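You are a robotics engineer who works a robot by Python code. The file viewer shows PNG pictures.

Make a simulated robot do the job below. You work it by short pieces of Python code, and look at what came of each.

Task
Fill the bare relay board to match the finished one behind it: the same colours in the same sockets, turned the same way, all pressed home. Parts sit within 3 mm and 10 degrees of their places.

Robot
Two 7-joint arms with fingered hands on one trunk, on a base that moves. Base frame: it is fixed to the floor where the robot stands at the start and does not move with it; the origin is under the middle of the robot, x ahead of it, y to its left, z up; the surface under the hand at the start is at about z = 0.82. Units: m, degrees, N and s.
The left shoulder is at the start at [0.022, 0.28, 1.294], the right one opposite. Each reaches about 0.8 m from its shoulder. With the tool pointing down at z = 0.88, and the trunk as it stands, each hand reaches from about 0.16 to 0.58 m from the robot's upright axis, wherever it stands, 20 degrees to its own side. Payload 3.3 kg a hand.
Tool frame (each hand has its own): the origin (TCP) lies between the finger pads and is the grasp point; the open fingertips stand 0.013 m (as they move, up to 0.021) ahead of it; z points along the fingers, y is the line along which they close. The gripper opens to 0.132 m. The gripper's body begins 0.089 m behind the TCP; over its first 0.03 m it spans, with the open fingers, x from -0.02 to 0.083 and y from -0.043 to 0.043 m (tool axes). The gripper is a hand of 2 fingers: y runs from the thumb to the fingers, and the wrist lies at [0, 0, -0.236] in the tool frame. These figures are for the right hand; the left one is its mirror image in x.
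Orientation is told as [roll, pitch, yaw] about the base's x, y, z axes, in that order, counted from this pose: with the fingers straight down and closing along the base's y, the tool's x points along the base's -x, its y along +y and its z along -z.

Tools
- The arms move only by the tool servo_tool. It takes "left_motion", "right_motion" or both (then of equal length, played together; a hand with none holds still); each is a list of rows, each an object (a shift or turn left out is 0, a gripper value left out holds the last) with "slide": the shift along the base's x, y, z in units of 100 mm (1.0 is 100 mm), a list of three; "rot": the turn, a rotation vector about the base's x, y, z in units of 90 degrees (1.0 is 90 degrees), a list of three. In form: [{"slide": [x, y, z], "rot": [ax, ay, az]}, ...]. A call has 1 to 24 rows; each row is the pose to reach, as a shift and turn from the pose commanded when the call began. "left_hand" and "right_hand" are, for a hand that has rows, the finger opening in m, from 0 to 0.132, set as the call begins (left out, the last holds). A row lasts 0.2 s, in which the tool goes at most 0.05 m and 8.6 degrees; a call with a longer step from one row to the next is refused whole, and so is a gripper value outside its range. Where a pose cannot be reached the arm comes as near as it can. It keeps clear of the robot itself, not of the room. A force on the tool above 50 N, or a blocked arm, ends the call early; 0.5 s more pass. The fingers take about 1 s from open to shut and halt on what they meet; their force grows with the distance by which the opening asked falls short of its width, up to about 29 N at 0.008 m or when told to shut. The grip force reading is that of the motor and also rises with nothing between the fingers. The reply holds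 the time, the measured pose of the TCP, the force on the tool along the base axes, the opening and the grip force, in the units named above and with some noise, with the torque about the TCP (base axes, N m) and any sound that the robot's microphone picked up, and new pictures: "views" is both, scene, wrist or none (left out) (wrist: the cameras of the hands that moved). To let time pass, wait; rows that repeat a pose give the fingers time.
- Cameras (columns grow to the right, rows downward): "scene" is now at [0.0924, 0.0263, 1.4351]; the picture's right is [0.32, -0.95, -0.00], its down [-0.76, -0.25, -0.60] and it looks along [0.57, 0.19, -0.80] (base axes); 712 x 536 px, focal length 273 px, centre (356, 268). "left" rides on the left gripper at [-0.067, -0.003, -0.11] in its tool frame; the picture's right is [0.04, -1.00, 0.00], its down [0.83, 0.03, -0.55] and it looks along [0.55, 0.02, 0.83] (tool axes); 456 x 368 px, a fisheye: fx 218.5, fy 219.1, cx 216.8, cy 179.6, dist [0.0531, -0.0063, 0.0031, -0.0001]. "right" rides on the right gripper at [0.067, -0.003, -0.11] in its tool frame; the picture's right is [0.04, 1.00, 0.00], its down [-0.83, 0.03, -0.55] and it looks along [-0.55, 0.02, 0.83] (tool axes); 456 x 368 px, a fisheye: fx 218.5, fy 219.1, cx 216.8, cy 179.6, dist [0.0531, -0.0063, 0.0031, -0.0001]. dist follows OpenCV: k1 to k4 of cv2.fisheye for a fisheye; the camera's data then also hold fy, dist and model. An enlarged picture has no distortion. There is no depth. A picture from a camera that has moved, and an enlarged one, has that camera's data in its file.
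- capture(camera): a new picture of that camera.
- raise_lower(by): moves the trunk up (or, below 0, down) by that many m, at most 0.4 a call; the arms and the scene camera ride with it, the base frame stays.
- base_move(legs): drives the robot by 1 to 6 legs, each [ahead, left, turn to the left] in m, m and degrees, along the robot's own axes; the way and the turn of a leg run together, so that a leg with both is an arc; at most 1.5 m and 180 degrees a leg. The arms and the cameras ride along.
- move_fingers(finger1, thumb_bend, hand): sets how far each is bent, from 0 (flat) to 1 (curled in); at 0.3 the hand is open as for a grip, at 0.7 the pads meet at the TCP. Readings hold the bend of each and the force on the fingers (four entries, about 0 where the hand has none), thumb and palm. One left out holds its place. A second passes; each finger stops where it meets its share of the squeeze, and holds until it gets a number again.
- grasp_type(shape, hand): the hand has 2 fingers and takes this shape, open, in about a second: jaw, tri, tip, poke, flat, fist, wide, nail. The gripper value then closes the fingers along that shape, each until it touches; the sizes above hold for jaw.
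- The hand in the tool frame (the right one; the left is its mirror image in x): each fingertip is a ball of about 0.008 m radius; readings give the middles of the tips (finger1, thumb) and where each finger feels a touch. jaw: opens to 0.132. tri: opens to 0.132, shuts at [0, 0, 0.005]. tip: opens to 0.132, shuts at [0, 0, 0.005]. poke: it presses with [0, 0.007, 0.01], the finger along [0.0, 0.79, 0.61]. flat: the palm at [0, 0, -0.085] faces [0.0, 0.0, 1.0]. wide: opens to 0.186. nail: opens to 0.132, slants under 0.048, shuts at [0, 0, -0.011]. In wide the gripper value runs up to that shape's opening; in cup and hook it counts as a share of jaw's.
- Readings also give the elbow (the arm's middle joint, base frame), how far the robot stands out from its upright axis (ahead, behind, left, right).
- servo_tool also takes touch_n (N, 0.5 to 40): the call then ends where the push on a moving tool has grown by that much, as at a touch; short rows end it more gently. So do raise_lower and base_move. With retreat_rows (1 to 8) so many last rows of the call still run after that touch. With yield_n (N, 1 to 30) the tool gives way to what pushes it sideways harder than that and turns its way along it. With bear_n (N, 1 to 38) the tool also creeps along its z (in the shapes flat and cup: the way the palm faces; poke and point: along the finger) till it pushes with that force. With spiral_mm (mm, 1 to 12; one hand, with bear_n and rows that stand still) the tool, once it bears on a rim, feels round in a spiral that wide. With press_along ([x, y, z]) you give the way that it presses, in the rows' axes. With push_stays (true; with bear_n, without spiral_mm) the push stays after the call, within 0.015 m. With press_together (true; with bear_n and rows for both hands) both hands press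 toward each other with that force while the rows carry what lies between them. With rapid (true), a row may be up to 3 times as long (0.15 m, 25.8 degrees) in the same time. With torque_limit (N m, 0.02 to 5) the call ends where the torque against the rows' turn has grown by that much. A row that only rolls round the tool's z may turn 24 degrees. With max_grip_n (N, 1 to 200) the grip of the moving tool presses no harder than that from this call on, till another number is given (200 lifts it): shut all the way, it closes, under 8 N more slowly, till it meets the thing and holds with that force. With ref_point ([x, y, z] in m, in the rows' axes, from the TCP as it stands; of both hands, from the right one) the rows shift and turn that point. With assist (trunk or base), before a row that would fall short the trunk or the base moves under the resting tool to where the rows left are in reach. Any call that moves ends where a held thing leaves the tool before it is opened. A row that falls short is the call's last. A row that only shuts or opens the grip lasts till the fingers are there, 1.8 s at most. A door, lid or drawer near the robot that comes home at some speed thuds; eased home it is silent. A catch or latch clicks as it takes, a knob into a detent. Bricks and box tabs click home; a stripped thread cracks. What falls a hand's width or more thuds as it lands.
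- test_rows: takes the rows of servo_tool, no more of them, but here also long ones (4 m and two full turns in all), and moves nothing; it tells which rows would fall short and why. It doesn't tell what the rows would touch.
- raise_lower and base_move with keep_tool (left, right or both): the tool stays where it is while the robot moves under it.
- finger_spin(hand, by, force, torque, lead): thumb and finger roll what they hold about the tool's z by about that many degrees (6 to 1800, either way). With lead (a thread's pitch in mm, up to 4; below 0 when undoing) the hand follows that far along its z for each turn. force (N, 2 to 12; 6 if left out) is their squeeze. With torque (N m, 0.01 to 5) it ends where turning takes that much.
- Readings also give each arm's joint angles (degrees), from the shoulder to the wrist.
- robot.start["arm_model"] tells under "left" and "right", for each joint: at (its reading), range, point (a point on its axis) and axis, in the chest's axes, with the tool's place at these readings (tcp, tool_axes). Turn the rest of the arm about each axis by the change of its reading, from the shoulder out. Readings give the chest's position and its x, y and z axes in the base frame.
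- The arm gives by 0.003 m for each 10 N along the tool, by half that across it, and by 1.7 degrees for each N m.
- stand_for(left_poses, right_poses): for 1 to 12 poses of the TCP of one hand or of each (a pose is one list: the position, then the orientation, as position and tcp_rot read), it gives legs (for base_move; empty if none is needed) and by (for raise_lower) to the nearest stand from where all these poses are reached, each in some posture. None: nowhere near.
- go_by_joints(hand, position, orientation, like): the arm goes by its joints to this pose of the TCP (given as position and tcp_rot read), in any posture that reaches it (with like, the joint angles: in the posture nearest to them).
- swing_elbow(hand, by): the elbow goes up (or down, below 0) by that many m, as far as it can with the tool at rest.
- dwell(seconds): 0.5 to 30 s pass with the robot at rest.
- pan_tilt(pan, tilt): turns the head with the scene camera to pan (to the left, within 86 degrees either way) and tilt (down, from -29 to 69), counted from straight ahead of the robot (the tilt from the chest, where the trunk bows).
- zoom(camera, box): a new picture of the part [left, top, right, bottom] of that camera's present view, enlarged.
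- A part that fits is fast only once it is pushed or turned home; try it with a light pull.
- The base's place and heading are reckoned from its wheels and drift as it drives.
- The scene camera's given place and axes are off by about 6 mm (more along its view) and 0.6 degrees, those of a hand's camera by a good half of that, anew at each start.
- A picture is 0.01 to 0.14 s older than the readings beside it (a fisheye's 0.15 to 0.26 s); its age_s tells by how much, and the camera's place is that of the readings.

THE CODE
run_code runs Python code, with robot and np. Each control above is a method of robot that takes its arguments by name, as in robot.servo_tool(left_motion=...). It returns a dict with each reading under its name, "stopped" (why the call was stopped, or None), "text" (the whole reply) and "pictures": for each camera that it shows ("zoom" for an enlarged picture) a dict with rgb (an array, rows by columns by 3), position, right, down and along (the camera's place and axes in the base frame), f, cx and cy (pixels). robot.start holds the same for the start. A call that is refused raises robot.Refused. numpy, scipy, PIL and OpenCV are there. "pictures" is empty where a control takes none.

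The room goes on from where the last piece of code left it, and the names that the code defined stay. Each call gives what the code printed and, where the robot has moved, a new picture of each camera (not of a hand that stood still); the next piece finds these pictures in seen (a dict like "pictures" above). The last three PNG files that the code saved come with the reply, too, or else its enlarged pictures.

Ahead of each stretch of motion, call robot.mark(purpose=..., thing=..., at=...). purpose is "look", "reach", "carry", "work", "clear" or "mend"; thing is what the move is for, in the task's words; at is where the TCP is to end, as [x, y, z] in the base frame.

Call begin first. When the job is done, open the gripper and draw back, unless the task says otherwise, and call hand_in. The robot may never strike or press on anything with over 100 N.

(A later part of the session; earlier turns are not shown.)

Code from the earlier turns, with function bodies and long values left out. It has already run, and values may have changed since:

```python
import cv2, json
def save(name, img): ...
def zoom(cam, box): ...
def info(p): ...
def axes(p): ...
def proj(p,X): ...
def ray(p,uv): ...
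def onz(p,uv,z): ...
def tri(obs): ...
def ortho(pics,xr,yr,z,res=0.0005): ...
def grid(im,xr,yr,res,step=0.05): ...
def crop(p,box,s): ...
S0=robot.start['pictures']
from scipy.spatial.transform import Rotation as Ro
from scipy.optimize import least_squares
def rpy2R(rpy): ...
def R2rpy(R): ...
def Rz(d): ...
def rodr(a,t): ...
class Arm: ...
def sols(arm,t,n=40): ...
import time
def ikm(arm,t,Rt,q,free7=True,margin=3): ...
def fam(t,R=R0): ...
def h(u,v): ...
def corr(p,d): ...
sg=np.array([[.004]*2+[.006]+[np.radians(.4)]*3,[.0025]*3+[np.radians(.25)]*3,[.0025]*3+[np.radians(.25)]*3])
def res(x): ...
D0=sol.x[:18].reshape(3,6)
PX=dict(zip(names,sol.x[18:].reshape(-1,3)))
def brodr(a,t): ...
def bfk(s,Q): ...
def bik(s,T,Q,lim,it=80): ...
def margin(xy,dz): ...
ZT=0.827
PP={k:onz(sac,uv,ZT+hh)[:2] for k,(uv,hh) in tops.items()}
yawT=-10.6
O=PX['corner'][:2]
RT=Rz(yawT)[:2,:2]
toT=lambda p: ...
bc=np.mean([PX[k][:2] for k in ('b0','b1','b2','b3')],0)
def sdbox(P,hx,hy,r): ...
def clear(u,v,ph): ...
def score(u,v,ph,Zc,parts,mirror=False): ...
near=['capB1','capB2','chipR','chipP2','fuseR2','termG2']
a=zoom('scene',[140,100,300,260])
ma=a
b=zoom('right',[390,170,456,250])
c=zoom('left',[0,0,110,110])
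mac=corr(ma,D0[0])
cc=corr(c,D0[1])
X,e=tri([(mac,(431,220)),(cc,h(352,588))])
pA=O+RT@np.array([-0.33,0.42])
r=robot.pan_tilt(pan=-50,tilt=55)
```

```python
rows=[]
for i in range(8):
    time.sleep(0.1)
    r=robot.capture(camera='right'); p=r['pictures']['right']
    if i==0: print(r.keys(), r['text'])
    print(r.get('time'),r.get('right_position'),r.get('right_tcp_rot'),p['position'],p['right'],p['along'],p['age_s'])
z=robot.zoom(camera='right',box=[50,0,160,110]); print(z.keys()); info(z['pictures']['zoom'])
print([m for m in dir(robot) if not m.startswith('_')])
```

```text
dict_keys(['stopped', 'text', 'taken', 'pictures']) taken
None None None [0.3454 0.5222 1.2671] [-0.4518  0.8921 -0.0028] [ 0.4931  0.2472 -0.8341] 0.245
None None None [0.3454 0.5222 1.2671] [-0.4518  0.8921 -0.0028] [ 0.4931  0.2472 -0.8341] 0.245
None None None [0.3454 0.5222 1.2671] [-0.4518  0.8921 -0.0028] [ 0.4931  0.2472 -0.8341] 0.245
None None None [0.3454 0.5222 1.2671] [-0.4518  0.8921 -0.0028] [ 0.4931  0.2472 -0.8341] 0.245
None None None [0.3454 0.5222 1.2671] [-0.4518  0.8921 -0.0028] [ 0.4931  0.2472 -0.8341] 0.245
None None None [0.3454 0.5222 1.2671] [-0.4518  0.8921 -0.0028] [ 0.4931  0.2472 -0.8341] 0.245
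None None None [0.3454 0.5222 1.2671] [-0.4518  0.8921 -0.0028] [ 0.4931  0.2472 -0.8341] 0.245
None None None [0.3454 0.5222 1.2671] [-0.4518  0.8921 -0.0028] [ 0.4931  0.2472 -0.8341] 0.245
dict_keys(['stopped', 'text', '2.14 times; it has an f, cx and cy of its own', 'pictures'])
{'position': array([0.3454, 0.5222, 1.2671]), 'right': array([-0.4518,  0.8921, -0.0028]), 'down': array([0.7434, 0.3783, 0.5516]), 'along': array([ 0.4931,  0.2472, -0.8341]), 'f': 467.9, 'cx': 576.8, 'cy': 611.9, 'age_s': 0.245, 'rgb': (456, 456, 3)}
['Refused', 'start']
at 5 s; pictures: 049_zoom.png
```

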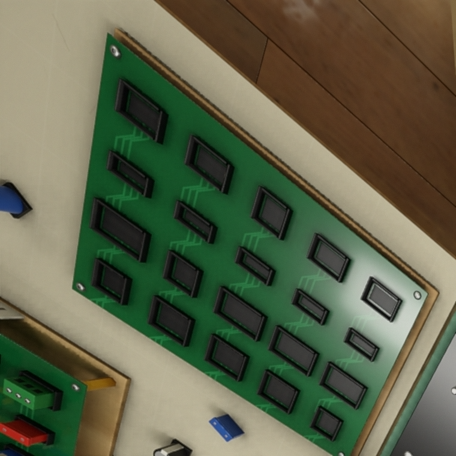

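```python
MOUNT=[]   # samples of camera pose in the tool frame
def add_mount(r,p):
    R=rpy2R(r['right_tcp_rot']); MOUNT.append((R.T@(np.asarray(p['position'])-np.asarray(r['right_position'])),Ro.from_matrix(R.T@axes(p).T)))
add_mount(robot.start,S0['right'])
def mount(): return np.mean([m[0] for m in MOUNT],0), Ro.concatenate([m[1] for m in MOUNT]).mean().as_matrix()
MT,MR=np.array([0.067,-0.003,-0.11]),mount()[1]
print(mount())
def tool_of(p):
    R=axes(p).T@MR.T; return np.asarray(p['position'])-R@MT,R
def cam(): return robot.capture(camera='right')['pictures']['right']
def yaw_of(R): return R2rpy(R)[2]
def wrap(a): return (a+180)%360-180
def round_path(P,rad):
    P=[np.array(p,float) for p in P]; out=[P[0]]
    for i in range(1,len(P)-1):
        a,b,c=P[i-1],P[i],P[i+1]; la=np.linalg.norm((b-a)[:3]); lc=np.linalg.norm((c-b)[:3])
        ra=min(rad,la*(0.5 if i>1 else 0.95)); rc=min(rad,lc*(0.5 if i<len(P)-2 else 0.95))
        s=b+(a-b)*ra/max(la,1e-9); e=b+(c-b)*rc/max(lc,1e-9)
        out+=[(1-t)**2*s+2*t*(1-t)*b+t*t*e for t in np.linspace(0,1,15)]
    out.append(P[-1]); return np.array(out)
def plan(p0,R0_,pts,Rend=None,vmax=0.04,wmax=8.0,rad=0.03,nmin=3):
    """pts: list of (x,y,z,dyaw from the present yaw); the tool ends at Rend or upright"""
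    y0=yaw_of(R0_); D=round_path([list(p0)+[0]]+[list(p) for p in pts],rad)
    d=np.diff(D,axis=0); c=np.r_[0,np.cumsum(np.maximum(np.maximum(np.linalg.norm(d[:,:3],axis=1)/vmax,np.abs(d[:,3])/wmax),1e-9))]
    n=int(min(24,max(nmin,np.ceil(c[-1]+2))))
    k=np.arange(1,n+1); lo,hi=0,10
    for _ in range(40):
        s=(lo+hi)/2; v=np.minimum(1,s*np.minimum(k-0.4,n-k+0.45))
        if v.sum()>c[-1]: hi=s
        else: lo=s
    cs=np.cumsum(v)/v.sum()*c[-1]
    W=np.stack([np.interp(cs,c,D[:,j]) for j in range(4)],1)
    Re=rpy2R([0,0,y0+D[-1,3]]) if Rend is None else Rend
    fix=Ro.from_matrix((Rz(D[-1,3])@R0_).T@Re).as_rotvec(); rows=[]
    for w,f in zip(W,cs/c[-1]):
        R=Rz(w[3])@R0_@Ro.from_rotvec(fix*f).as_matrix()
        rows.append({'slide':[float(x) for x in (w[:3]-p0)*10],'rot':[float(x) for x in Ro.from_matrix(R@R0_.T).as_rotvec(degrees=True)/90]})
    return rows
LOG=[]
def brief(r):
    print('t',r['time'],'pos',r['right_position'],'rot',r['right_tcp_rot'],'F',r['right_ft_force'],'open',r['right_opening'],'grip',r['right_finger_force'],'q',r['right_joint angles'],'| stopped:',r['stopped'])
    known=('time','left_','right_','trunk travel','robot x','stands out','chest ','head pan')
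    for l in r['text'].split('\n'):
        if not l.startswith(known): print('   >',l)
def servo(rows,quiet=False,**kw):
    global LAST
    r=robot.servo_tool(right_motion=rows,**kw); LAST=r; p=cam(); add_mount(r,p); LOG.append((r,{k:v for k,v in p.items() if k!='rgb'}))
    if not quiet: brief(r)
    return r
def here(): return tool_of(cam())
p0,R0n=here(); print(p0,R2rpy(R0n))
rows=plan(p0,R0n,[(0.42,0.29,0.97,-30)])
print(len(rows)); print(robot.test_rows(right_motion=rows)['text'])
rows2=plan(p0,R0n,[(0.42,0.29,0.97,-30),(0.347,0.049,0.89,-61),(0.347,0.049,0.84,-61)])
print(robot.test_rows(right_motion=rows2)['text'])
```

```text
(array([ 0.0649, -0.0035, -0.1112]), array([[ 0.0403, -0.8324, -0.5527],
       [ 0.9992,  0.0337,  0.0222],
       [ 0.0002, -0.5531,  0.8331]]))
[0.405  0.5524 1.157 ] [-0.155   0.0995 24.5506]
11
every row is in reach
right fingertips at the last pose, as now bent (base frame): [[0.426, 0.362, 0.966], [0.412, 0.215, 0.966]]
every row is in reach
right fingertips at the last pose, as now bent (base frame): [[0.39, 0.107, 0.836], [0.302, -0.012, 0.836]]
at 5 s; pictures: scene
```

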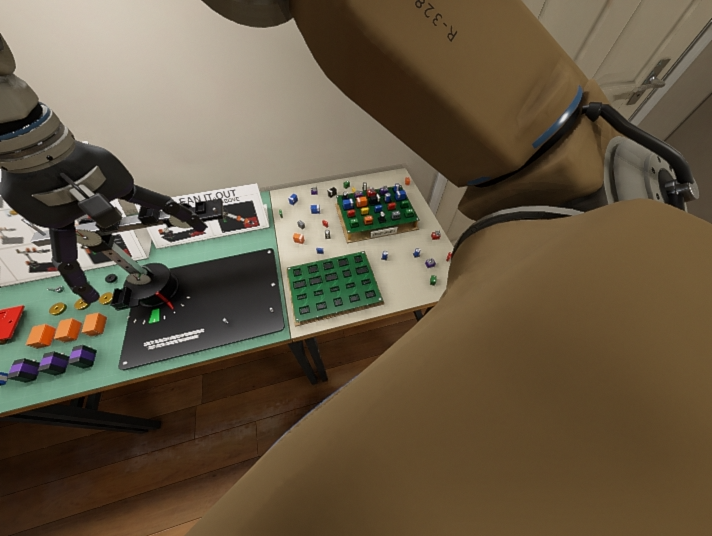

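```python
DC=np.zeros(6)   # right camera correction
def zat(X,half,camera='right',base=None,d=None):
    """enlargement around the world point X, about half metres to each side"""
    b=base if base is not None else robot.capture(camera=camera)['pictures'][camera]
    bc_=corr(b,DC if d is None and camera=='right' else (np.zeros(6) if d is None else d))
    uv=proj(bc_,X); s=max(half/np.linalg.norm(np.asarray(X)-b['position'])*b['f'],30 if camera=='right' else 44)
    H,W=b['rgb'].shape[:2]
    box=[max(0,uv[0]-s),max(0,uv[1]-s),min(W,uv[0]+s),min(H,uv[1]+s)]
    if box[2]-box[0]<8 or box[3]-box[1]<8: return None
    return zoom(camera,box)
def big(p,s=2): return cv2.resize(p['rgb'] if isinstance(p,dict) else p,None,fx=s,fy=s,interpolation=cv2.INTER_CUBIC)
def board_tiles(half=0.04,nu=2,nv=3,camera='right'):
    b=robot.capture(camera=camera)['pictures'][camera]; out=[]
    for i in range(nu):
        for j in range(nv):
            xy=bc+RT@np.array([(i-(nu-1)/2)*0.16/nu,(j-(nv-1)/2)*0.215/nv])
            z=zat([xy[0],xy[1],0.845],half,camera,b)
            if z is not None: out.append(z)
    return out
V={}
V['v1']=board_tiles(0.06)
t,R=here(); V['tips_open']=[zat(t+R@np.array([0,s*0.074,0.0]),0.02) for s in (1,-1)]
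V['scA']=board_tiles(0.05,1,2,'scene')
robot.mark(purpose='reach',thing='green terminal block',at=[0.347,0.049,0.842])
r=servo(rows,right_hand=0.03)
print(r['right_fingertips'],r['right_bend'])
V['v2']=board_tiles(0.04,3,4)
t,R=here(); print(t,R2rpy(R)); V['tips30']=zat(t,0.035)
save('a.png',big(V['tips30']))
im=ortho(V['v2'],(0.33,0.57),(0.15,0.42),0.845,0.00025); save('b.png',grid(im,(0.33,0.57),(0.15,0.42),0.00025,0.02))
```

```text
t 8.0 pos [0.4192, 0.2888, 0.9705] rot [0.2, 0.1, -5.7] F [-0.1, 0.6, -0.6] open 0.0291 grip 0.0 q [111.0, 42.9, -123.1, 126.6, -66.0, 0.9, 109.7] | stopped: None
   > right joints allow a turn about the tool's z of: [60.0, -280.0]
[[-0.0005, 0.0234, 0.0057], [-0.0002, -0.024, 0.0057]] [0.61, 0.61]
[0.4185 0.2891 0.9717] [ 0.2643 -0.0687 -5.5268]
at 8 s; pictures: scene, right, a.png, b.png
```

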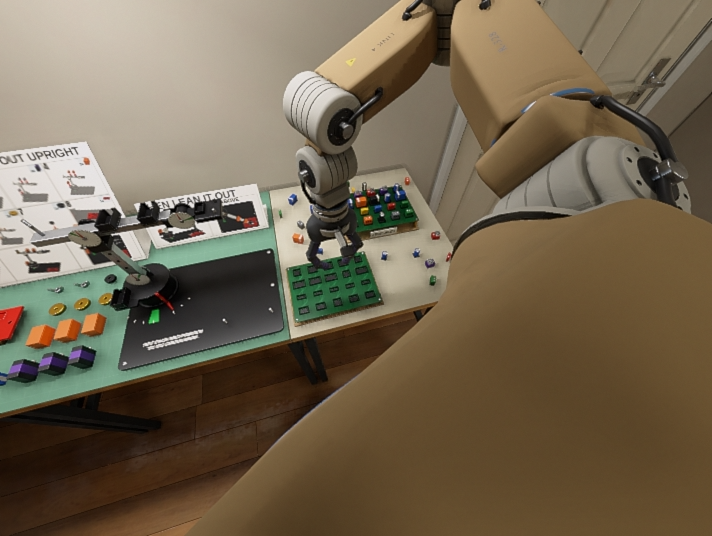

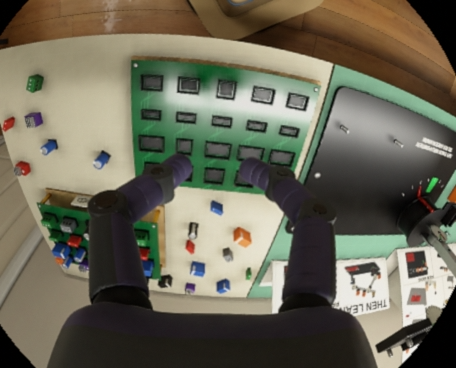

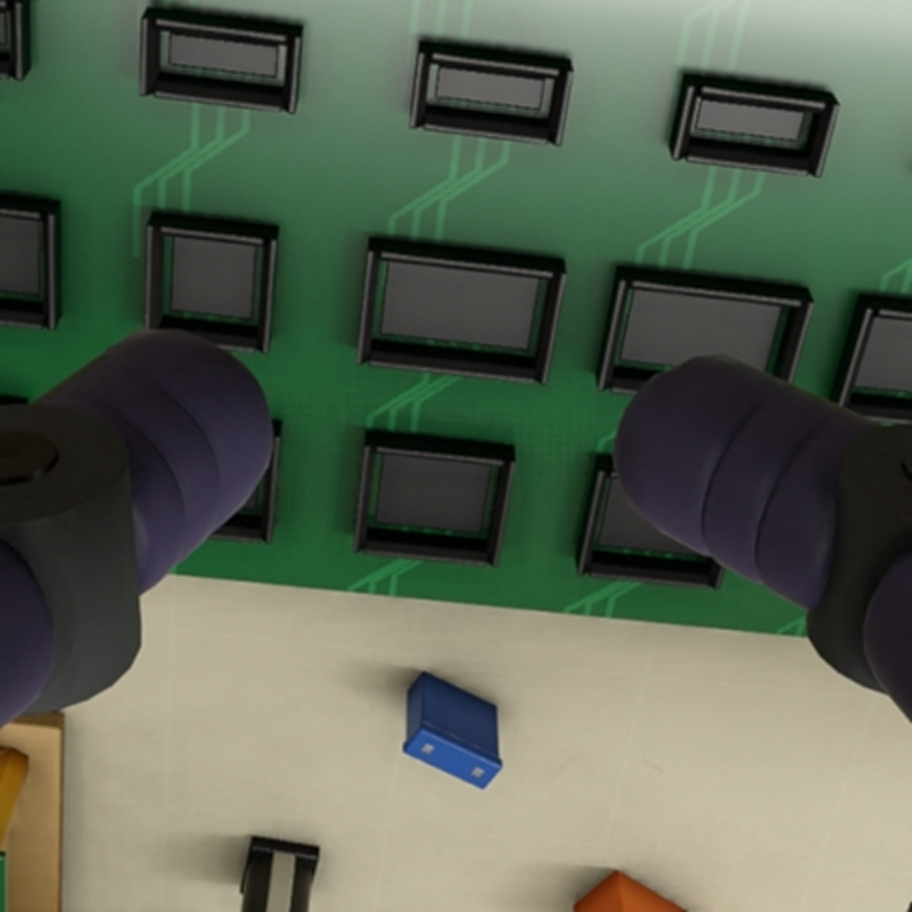

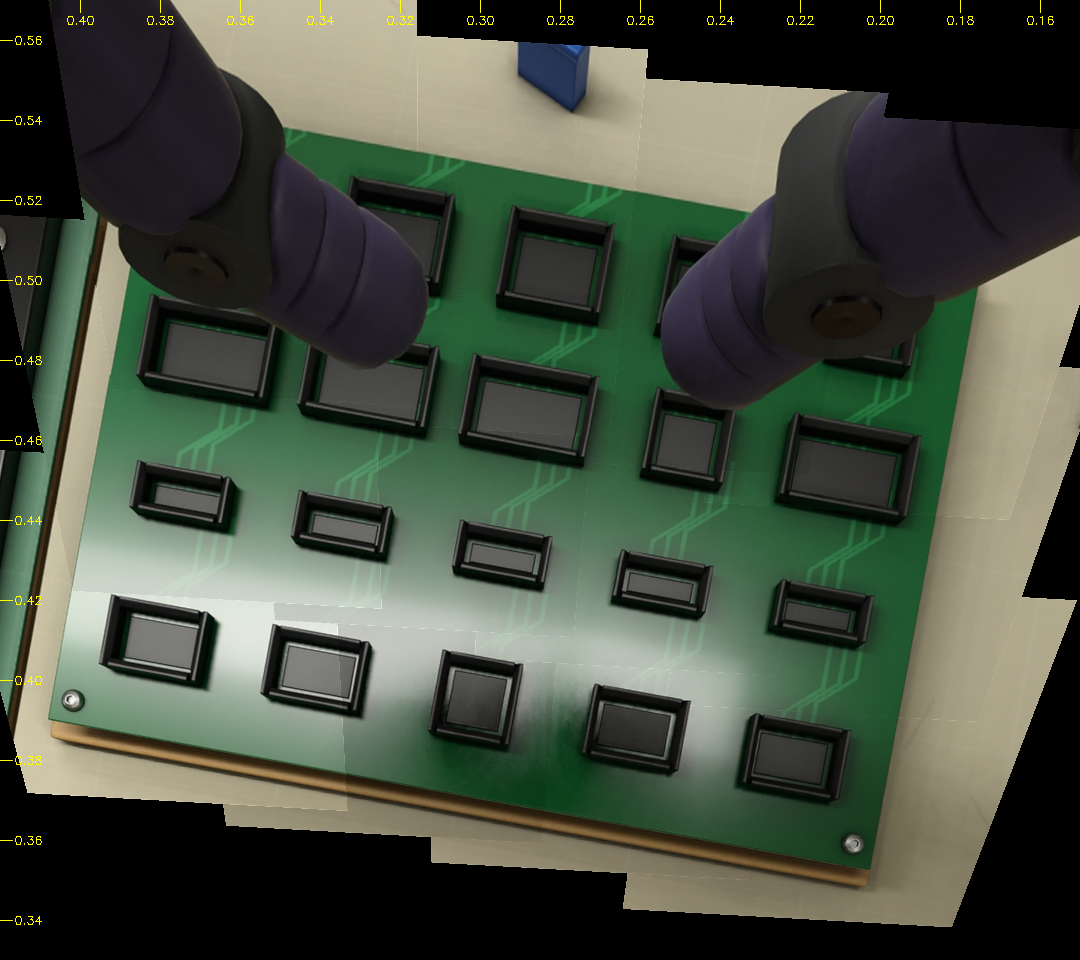

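```python
tp=V['tips30']; t,R=tool_of(tp)
def ontool(p,uv,axis,val,d=None):
    t,R=tool_of(p); pc=corr(p,DC if d is None else d); o=R.T@(pc['position']-t); dd=R.T@ray(pc,uv); return o+dd*(val-o[axis])/dd[axis]
f1=zat(t+R@np.array([0,0.04,-0.02]),0.035); f2=zat(t+R@np.array([0,-0.04,-0.02]),0.035)
def side_view(pics,xval=0.0,res=0.0002,yr=(-0.08,0.08),zr=(-0.07,0.03)):
    t,R=tool_of(pics[0]); ys=np.arange(yr[0],yr[1],res); zs=np.arange(zr[0],zr[1],res)
    G=np.stack(np.meshgrid(zs,ys,indexing='ij'),-1); P=np.stack([np.full(G.shape[:2],xval),G[...,1],G[...,0]],-1)@R.T+t
    out=np.zeros(G.shape[:2]+(3,),np.uint8)
    for p in pics:
        uv=proj(corr(p,DC),P).astype(np.float32)-0.5; hh,w=p['rgb'].shape[:2]
        m=(uv[...,0]>=0)&(uv[...,0]<w-1)&(uv[...,1]>=0)&(uv[...,1]<hh-1)
        out[m]=cv2.remap(np.ascontiguousarray(p['rgb']),uv[...,0],uv[...,1],cv2.INTER_CUBIC)[m]
    for y in np.arange(yr[0],yr[1],0.01): cv2.line(out,(int(round((y-yr[0])/res)),0),(int(round((y-yr[0])/res)),out.shape[0]),(120,120,0),1)
    for z in np.arange(zr[0],zr[1],0.01): cv2.line(out,(0,int(round((z-zr[0])/res))),(out.shape[1],int(round((z-zr[0])/res))),(120,120,0),1); cv2.putText(out,'%d'%round(z*1000),(2,int(round((z-zr[0])/res))+12),0,0.4,(255,255,0),1)
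    return out
V['fing30']=[f1,f2,tp]
save('a.png',(255*(side_view([f1,f2,tp],0.009)/255.)**0.6))
s=zat(t+[0,0,0.04],0.09,'scene'); save('b.png',255*(big(s,1.5)/255.)**0.7)
z=zat([0.43,0.285,0.845],0.02); save('c.png',255*(big(z,2)/255.)**0.6); info(z)
```

```text
{'position': array([0.3513, 0.2921, 1.0816]), 'right': array([0.0561, 0.9984, 0.0044]), 'down': array([ 0.8309, -0.0491,  0.5543]), 'along': array([ 0.5536, -0.0274, -0.8323]), 'f': 1542.0, 'cx': 252.6, 'cy': 656.0, 'age_s': 0.241, 'rgb': (456, 456, 3)}
at 8 s; pictures: a.png, b.png, c.png
```

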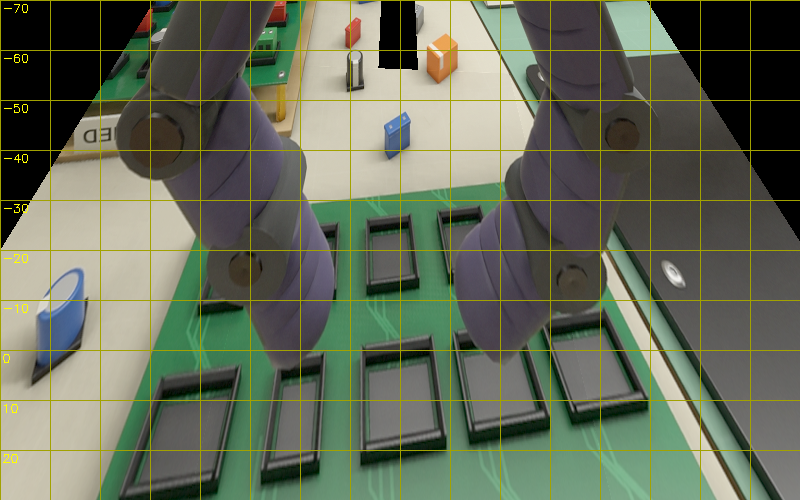

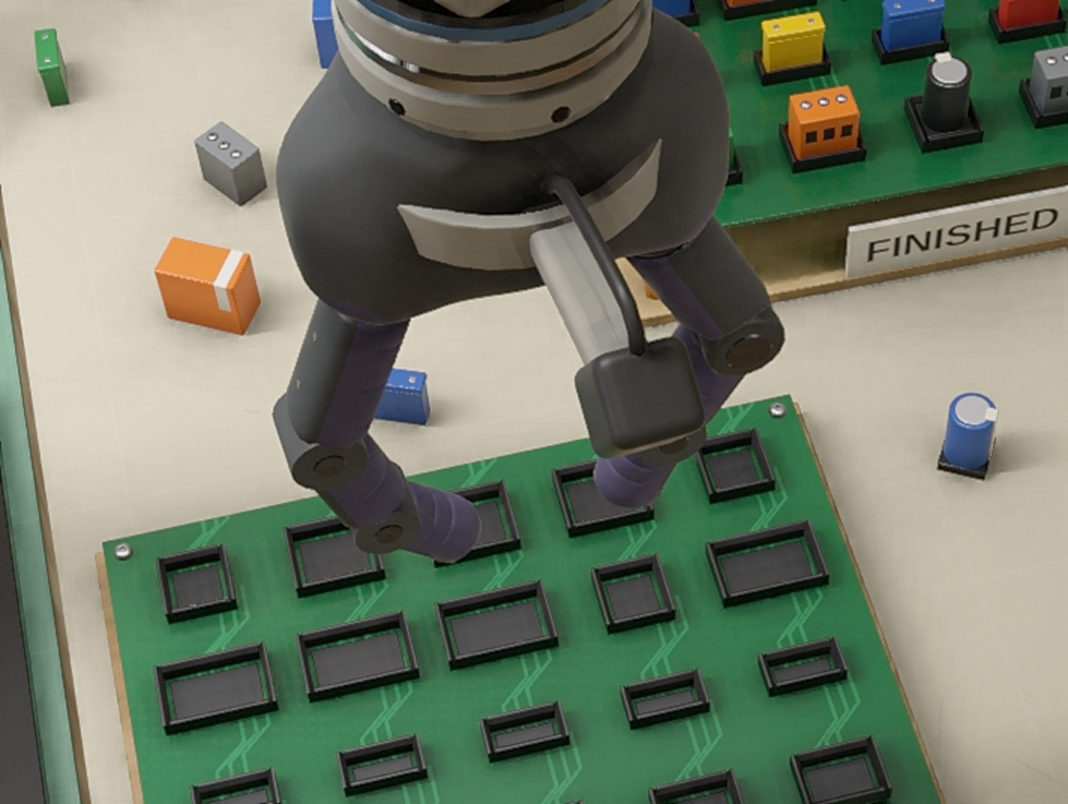

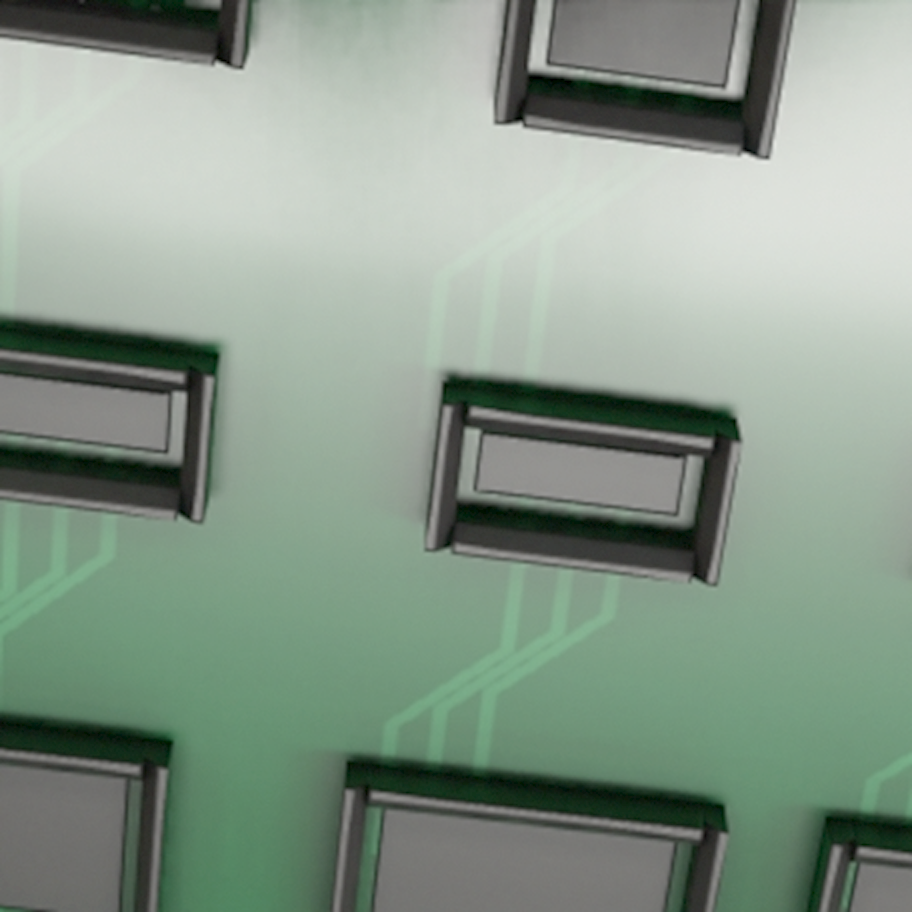

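```python
PV={k:[] for k in PP}
b=cam()
for k in PP:
    z=zat([*PP[k],ZT+0.01],0.025,base=b)
    if z is not None: PV[k].append(z)
V['v2s']=[zat(PX[k],0.02,base=b) for k in ('b2','b3','f2','f3')]
p0,Rn=here()
rows=plan(p0,Rn,[(0.365,0.11,0.93,-24),(0.347,0.049,0.885,-37-yaw_of(Rn))])
r=servo(rows,right_hand=0.026)
b=cam()
V['v3']=board_tiles(0.05,2,3)
for k in near: 
    z=zat([*PP[k],ZT+0.01],0.022,base=b)
    if z is not None: PV[k].append(z)
save('a.png',big(PV['termG2'][-1]))
im=ortho(V['v3'],(0.33,0.57),(0.15,0.42),0.843,0.00025); save('b.png',grid(im,(0.33,0.57),(0.15,0.42),0.00025,0.02))
im=ortho(V['v1'],(0.33,0.57),(0.15,0.42),0.843,0.00025); save('c.png',grid(im,(0.33,0.57),(0.15,0.42),0.00025,0.02))
```

```text
t 10.4 pos [0.3457, 0.0485, 0.8859] rot [-0.2, -0.1, -37.0] F [0.1, 0.5, -0.2] open 0.0258 grip 0.1 q [91.7, 101.0, -122.9, 129.3, -64.7, -19.9, 85.5] | stopped: None
   > right joints allow a turn about the tool's z of: [80.0, -250.0]
at 10 s; pictures: scene, right, a.png, b.png, c.png
```

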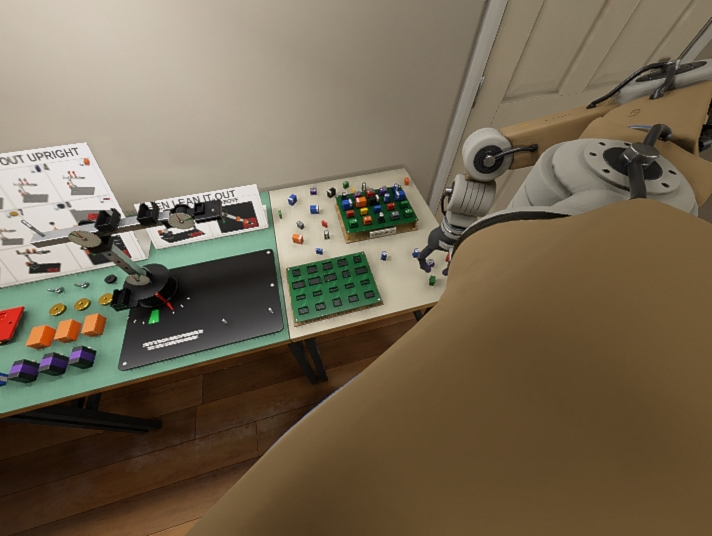

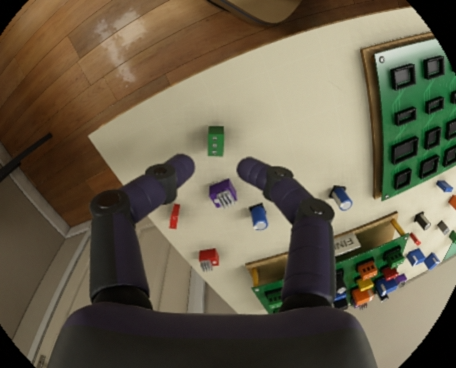

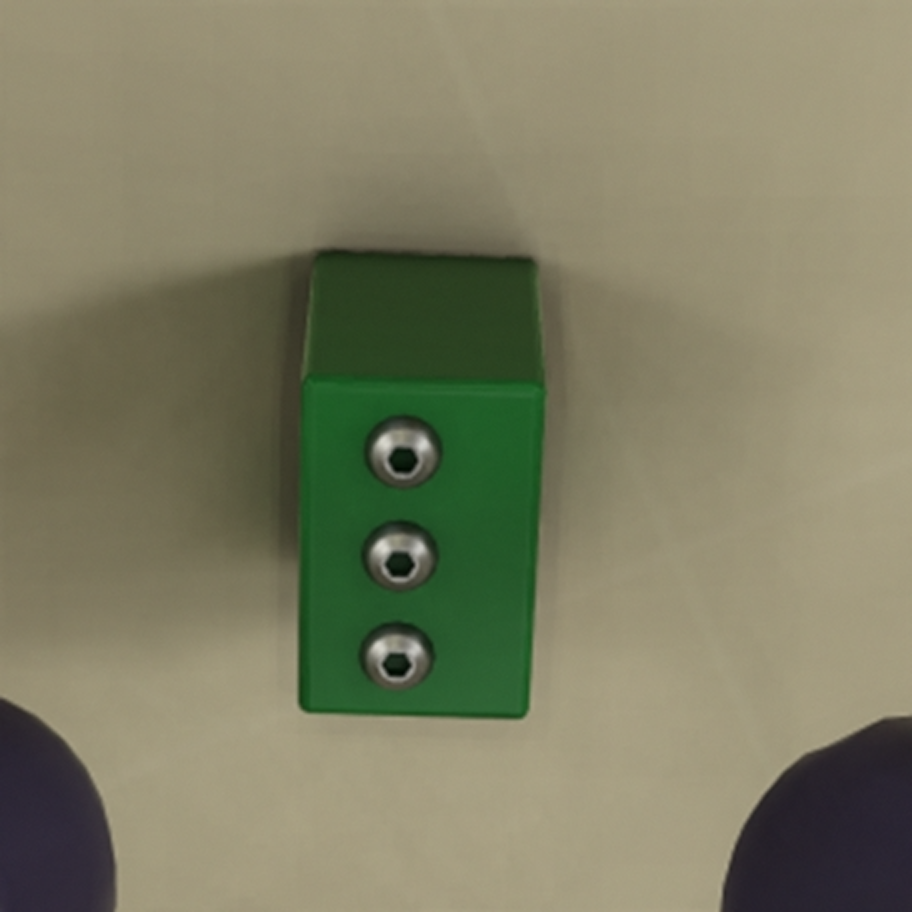

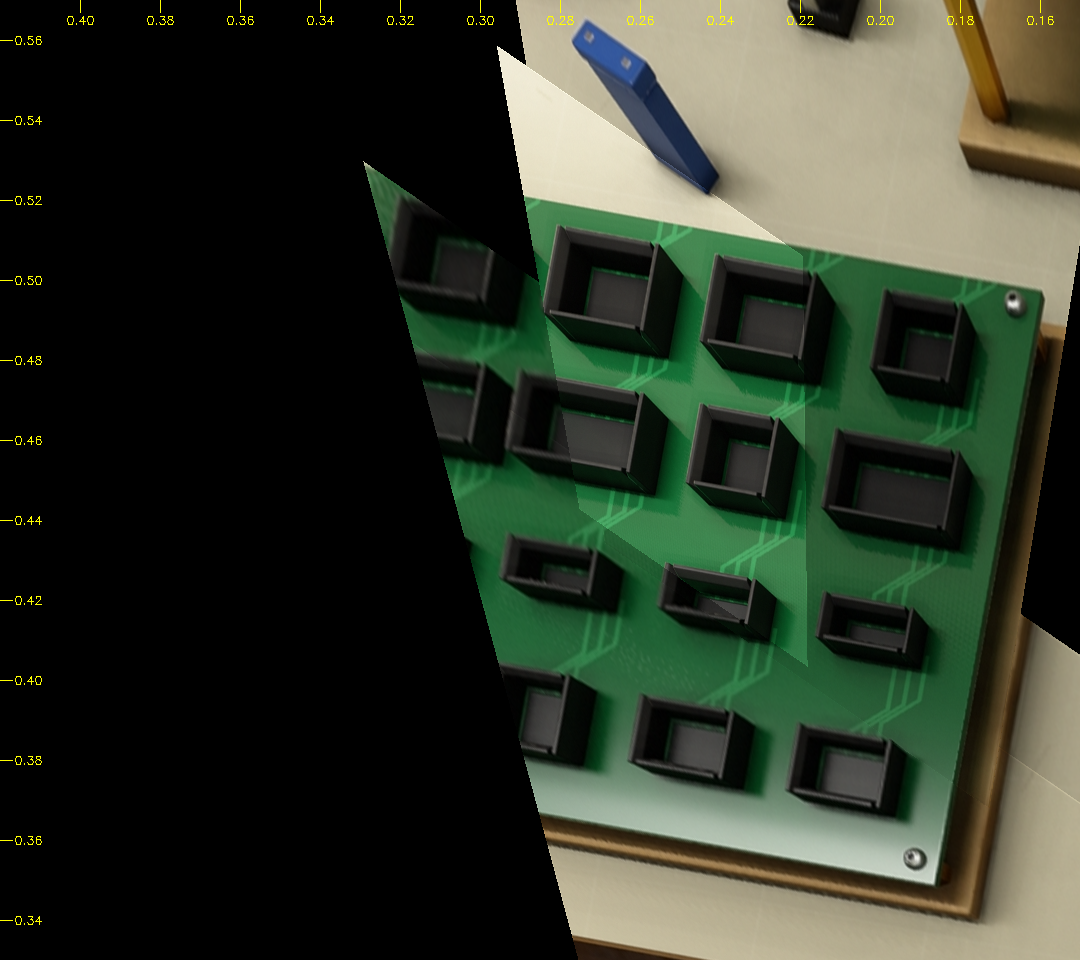

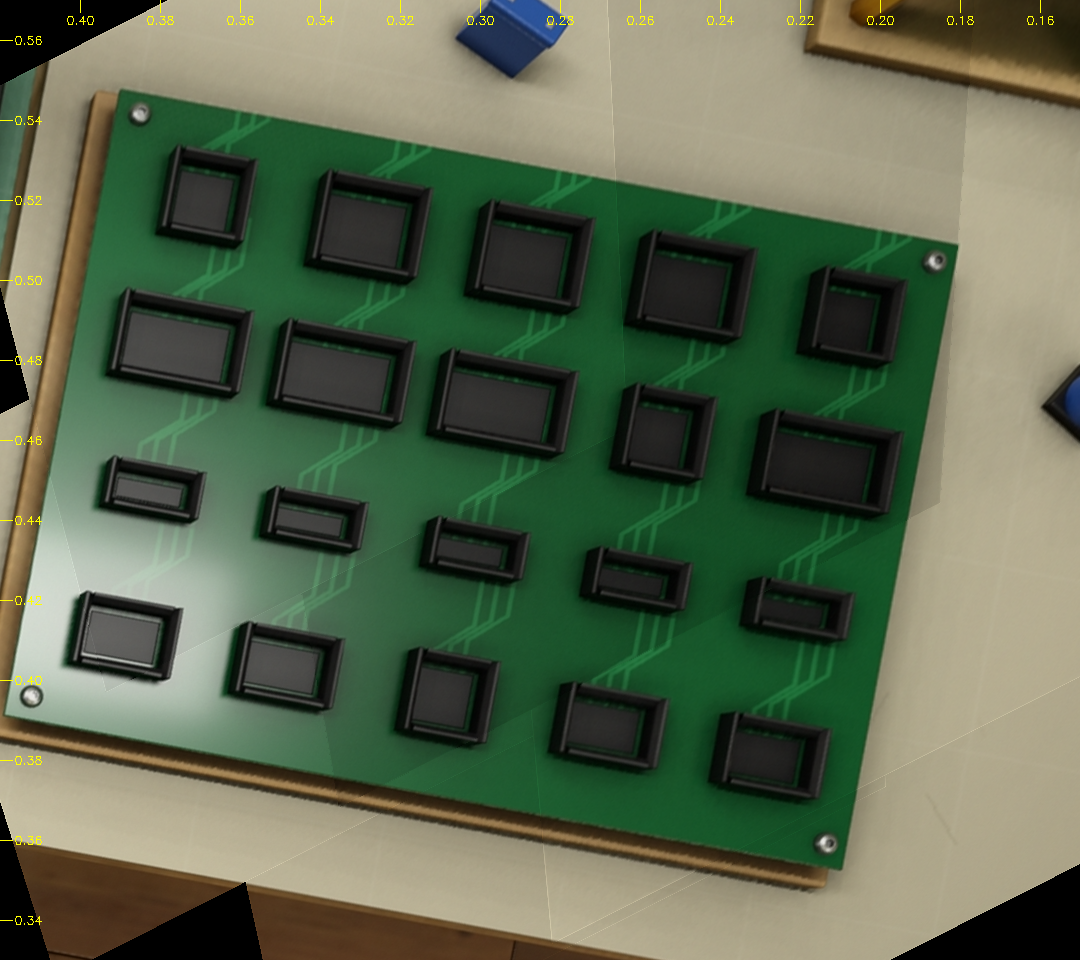

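```python
def o2w(u,v,z): return np.array([0.57-v*0.00025,0.42-u*0.00025,z])
def wideview(p):  # a pinhole camera of the same pose, only for rays
    q={k:p[k] for k in ('position','right','down','along')}; q.update(f=1000.,cx=0.,cy=0.); return q
obs=[]
for vn,z,d in (('v1',0.843,dict(b0=(140,113),b1=(935,261),b2=(827,844),b3=(31,696),c0=(120,89),c1=(958,245),c2=(842,870),c3=(4,714))),
               ('v2',0.845,dict(b2=(853,843.5),b3=(72,700),c2=(869,868),c3=(49,719))),
               ('v3',0.843,dict(b1=(1014,302),b2=(915,858),c1=(1043,290),c2=(939,885)))):
    w=wideview(V[vn][0])
    for k,uv in d.items(): obs.append((w,k,ray(w,proj(w,o2w(*uv,z)))@axes(w).T))
def bpts(x):
    cx,cy,cz,yaw,su,sv,hu,hv=x; R=Rz(yaw); o={}
    for i,(a,b_) in enumerate([(1,1),(1,-1),(-1,-1),(-1,1)]):
        o['b%d'%i]=np.array([cx,cy,cz])+R@[a*su,b_*sv,0.0012]; o['c%d'%i]=np.array([cx,cy,cz])+R@[a*hu,b_*hv,0]
    return o
def res(x):
    r=list(x[:6]/sg[2]); P=bpts(x[6:])
    for w,k,dc in obs:
        c=corr(w,x[:6]); v=(P[k]-c['position'])@axes(c).T; r+=list((v-dc*(v@dc))/0.0003)
    return np.array(r)
sol=least_squares(res,np.r_[np.zeros(6),0.45,0.286,0.835,-10.6,0.075,0.102,0.08,0.107],x_scale=np.r_[[.001]*9,.1,[.001]*4])
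print(sol.x[:3]*1000,np.degrees(sol.x[3:6]),sol.x[6:],np.sqrt(np.mean(sol.fun[6:]**2))*0.3); print(np.sqrt(np.diag(np.linalg.inv(sol.jac.T@sol.jac))))
DC=sol.x[:6].copy(); BX=sol.x[6:].copy()
b=cam(); P=np.array(BX[:3])+Rz(BX[3])@[-0.057,-0.084,0.003]
z=zat(P,0.018,base=b); save('a.png',255*(big(z,2)/255.)**0.5); SZ=z
P=np.array(BX[:3])+Rz(BX[3])@[0.019,-0.084,0.003]
z=zat(P,0.018,base=b); save('b.png',255*(big(z,2)/255.)**0.5)
def ortho_b(pics,B,zoff=0,res=0.0002,ur=(-0.09,0.09),vr=(-0.115,0.115),d=None):
    us=np.arange(ur[1],ur[0],-res); vs=np.arange(vr[1],vr[0],-res)
    G=np.stack(np.meshgrid(us,vs,indexing='ij'),-1); G=np.concatenate([G,np.full(G.shape[:2]+(1,),zoff)],-1)@Rz(B[3]).T+np.array(B[:3])
    out=np.zeros(G.shape[:2]+(3,),np.uint8)
    for p in pics:
        if p is None: continue
        uv=proj(corr(p,DC if d is None else d),G).astype(np.float32)-0.5; hh,w=p['rgb'].shape[:2]
        m=(uv[...,0]>=0)&(uv[...,0]<w-1)&(uv[...,1]>=0)&(uv[...,1]<hh-1)
        out[m]=cv2.remap(np.ascontiguousarray(p['rgb']),uv[...,0],uv[...,1],cv2.INTER_CUBIC)[m]
    return out
save('c.png',255*(ortho_b(V['v2'],BX)/255.)**0.6)
```

```text
[-4.1473  2.246   0.9729] [ 0.4119 -0.282   0.1091] [  0.4548   0.2854   0.828  -10.6309   0.0767   0.1053   0.0825   0.1114] 0.27015018766237175
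[0.0014 0.002  0.0023 0.0017 0.0025 0.0028 0.0021 0.0017 0.0027 0.1915 0.0003 0.0004 0.0003 0.0004]
at 10 s; pictures: a.png, b.png, c.png
```

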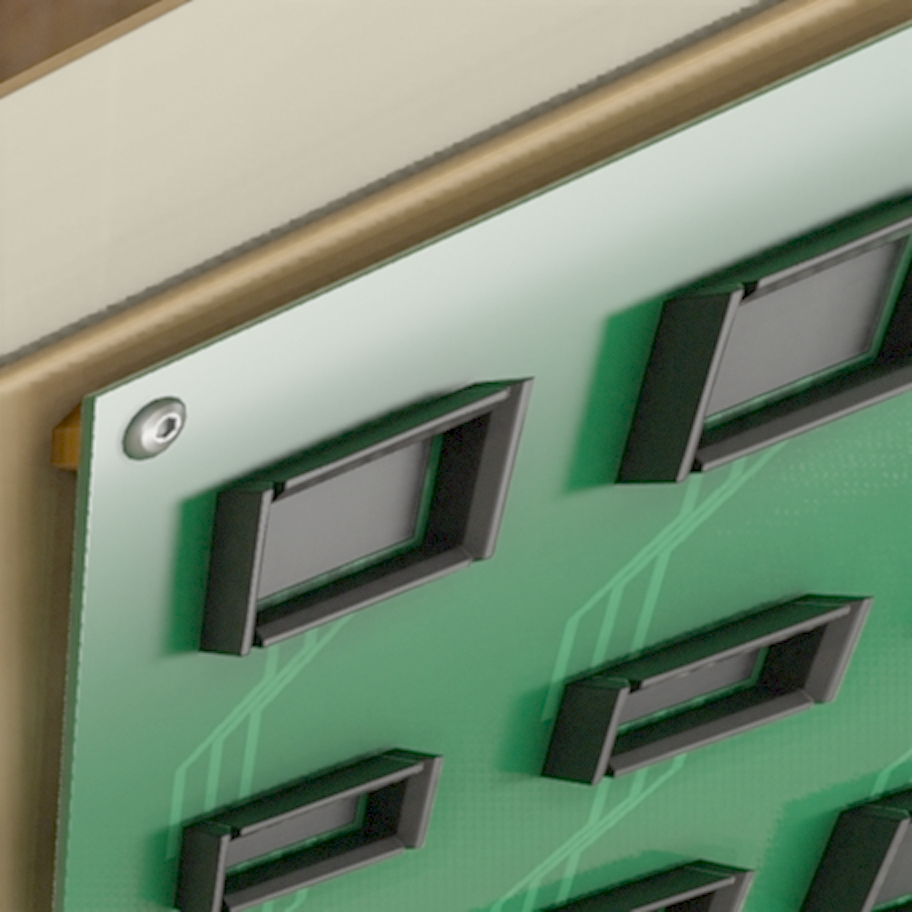

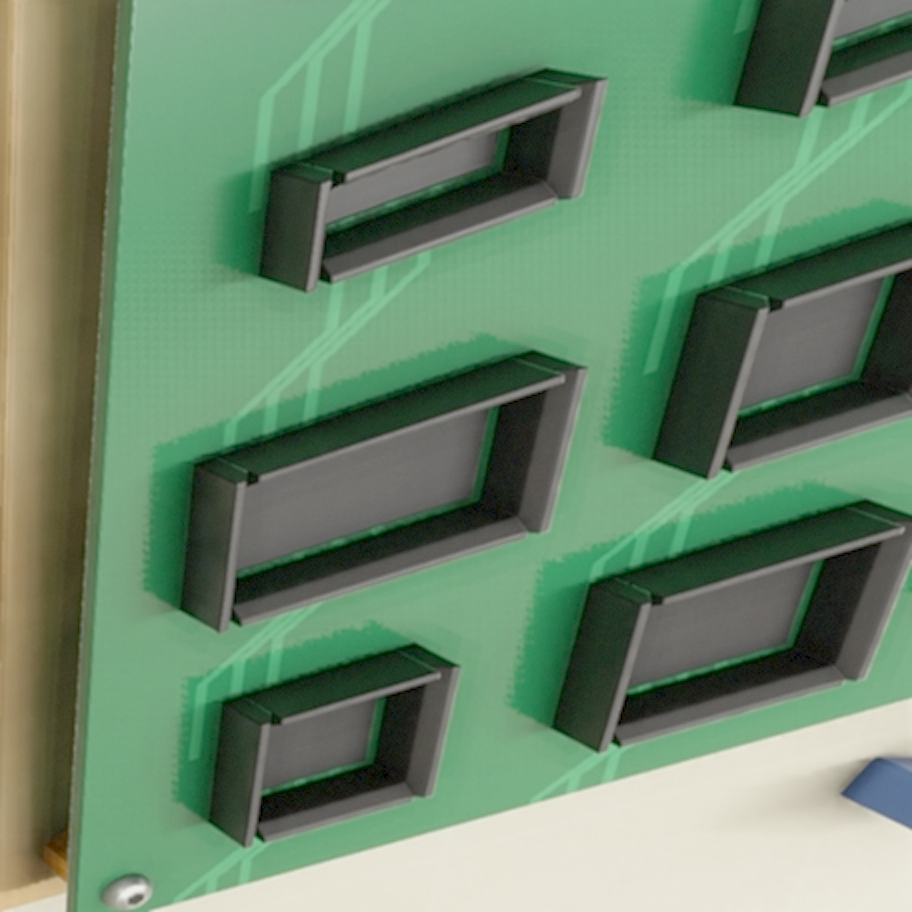

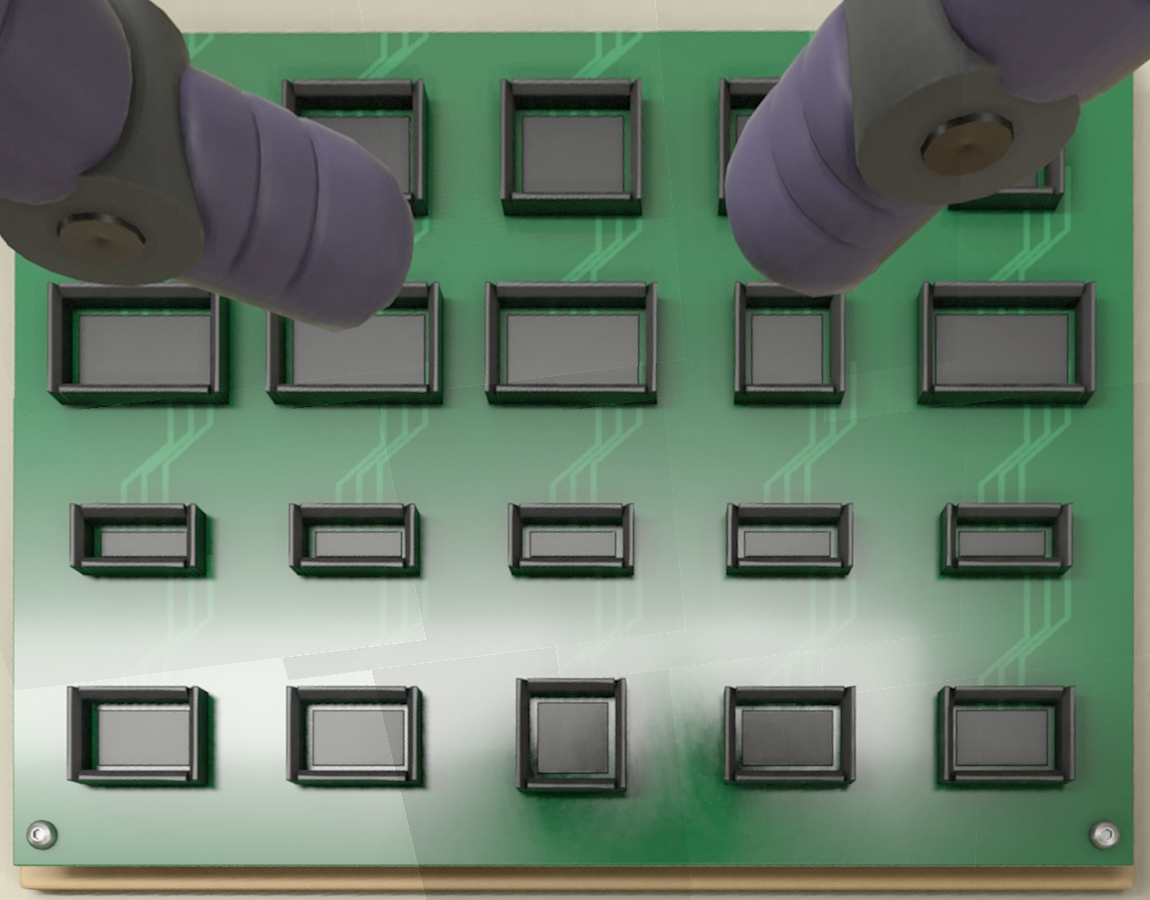

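```python
MT=mount()[0]; MR=mount()[1]; print(np.array([m[0] for m in MOUNT]), MT)
def draw(p,segs,s=2,col=(255,255,0),d=None,im=None,gamma=1.0):
    if im is None: im=(255*(big(p,s)/255.)**gamma).astype(np.uint8).copy()
    pc=corr(p,DC if d is None else d)
    for A,B in segs:
        a,b_=proj(pc,A)*s-0.5,proj(pc,B)*s-0.5
        if np.abs(np.r_[a,b_]).max()<2e4: cv2.line(im,tuple(int(round(x*16)) for x in a),tuple(int(round(x*16)) for x in b_),col,1,cv2.LINE_AA,4)
    return im
def sphere_segs(C,r,o,n=36):
    v=C-o; D=np.linalg.norm(v); v/=D; a=np.cross(v,[0.3,0.2,1]); a/=np.linalg.norm(a); b_=np.cross(v,a)
    c=C-v*r*r/D; rr=r*np.sqrt(1-(r/D)**2); P=[c+rr*(np.cos(t)*a+np.sin(t)*b_) for t in np.linspace(0,2*np.pi,n+1)]
    return list(zip(P[:-1],P[1:]))
t,R=here(); V['tips26']=zat(t+R@[0,0,0.005],0.035)
ims=[]
for p,tips in ((V['tips_open'][0],robot.start['right_fingertips']),(V['tips_open'][1],robot.start['right_fingertips']),(V['tips30'],LOG[0][0]['right_fingertips']),(V['tips26'],LOG[1][0]['right_fingertips'])):
    t,R=tool_of(p); im=None
    for d,col in ((DC,(255,255,0)),(np.zeros(6),(0,255,255))):
        segs=sum([sphere_segs(t+R@np.array(f),0.0085,corr(p,d)['position']) for f in tips],[])
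        im=draw(p,segs,1.5,col,d,im,0.6)
    ims.append(im)
save('a.png',np.vstack([np.hstack(ims[:2]),np.hstack(ims[2:])]))
```

```text
[[ 0.0649 -0.0035 -0.1112]
 [ 0.0681 -0.0031 -0.111 ]
 [ 0.0659 -0.0024 -0.1074]] [ 0.0663 -0.003  -0.1099]
at 10 s; pictures: a.png
```

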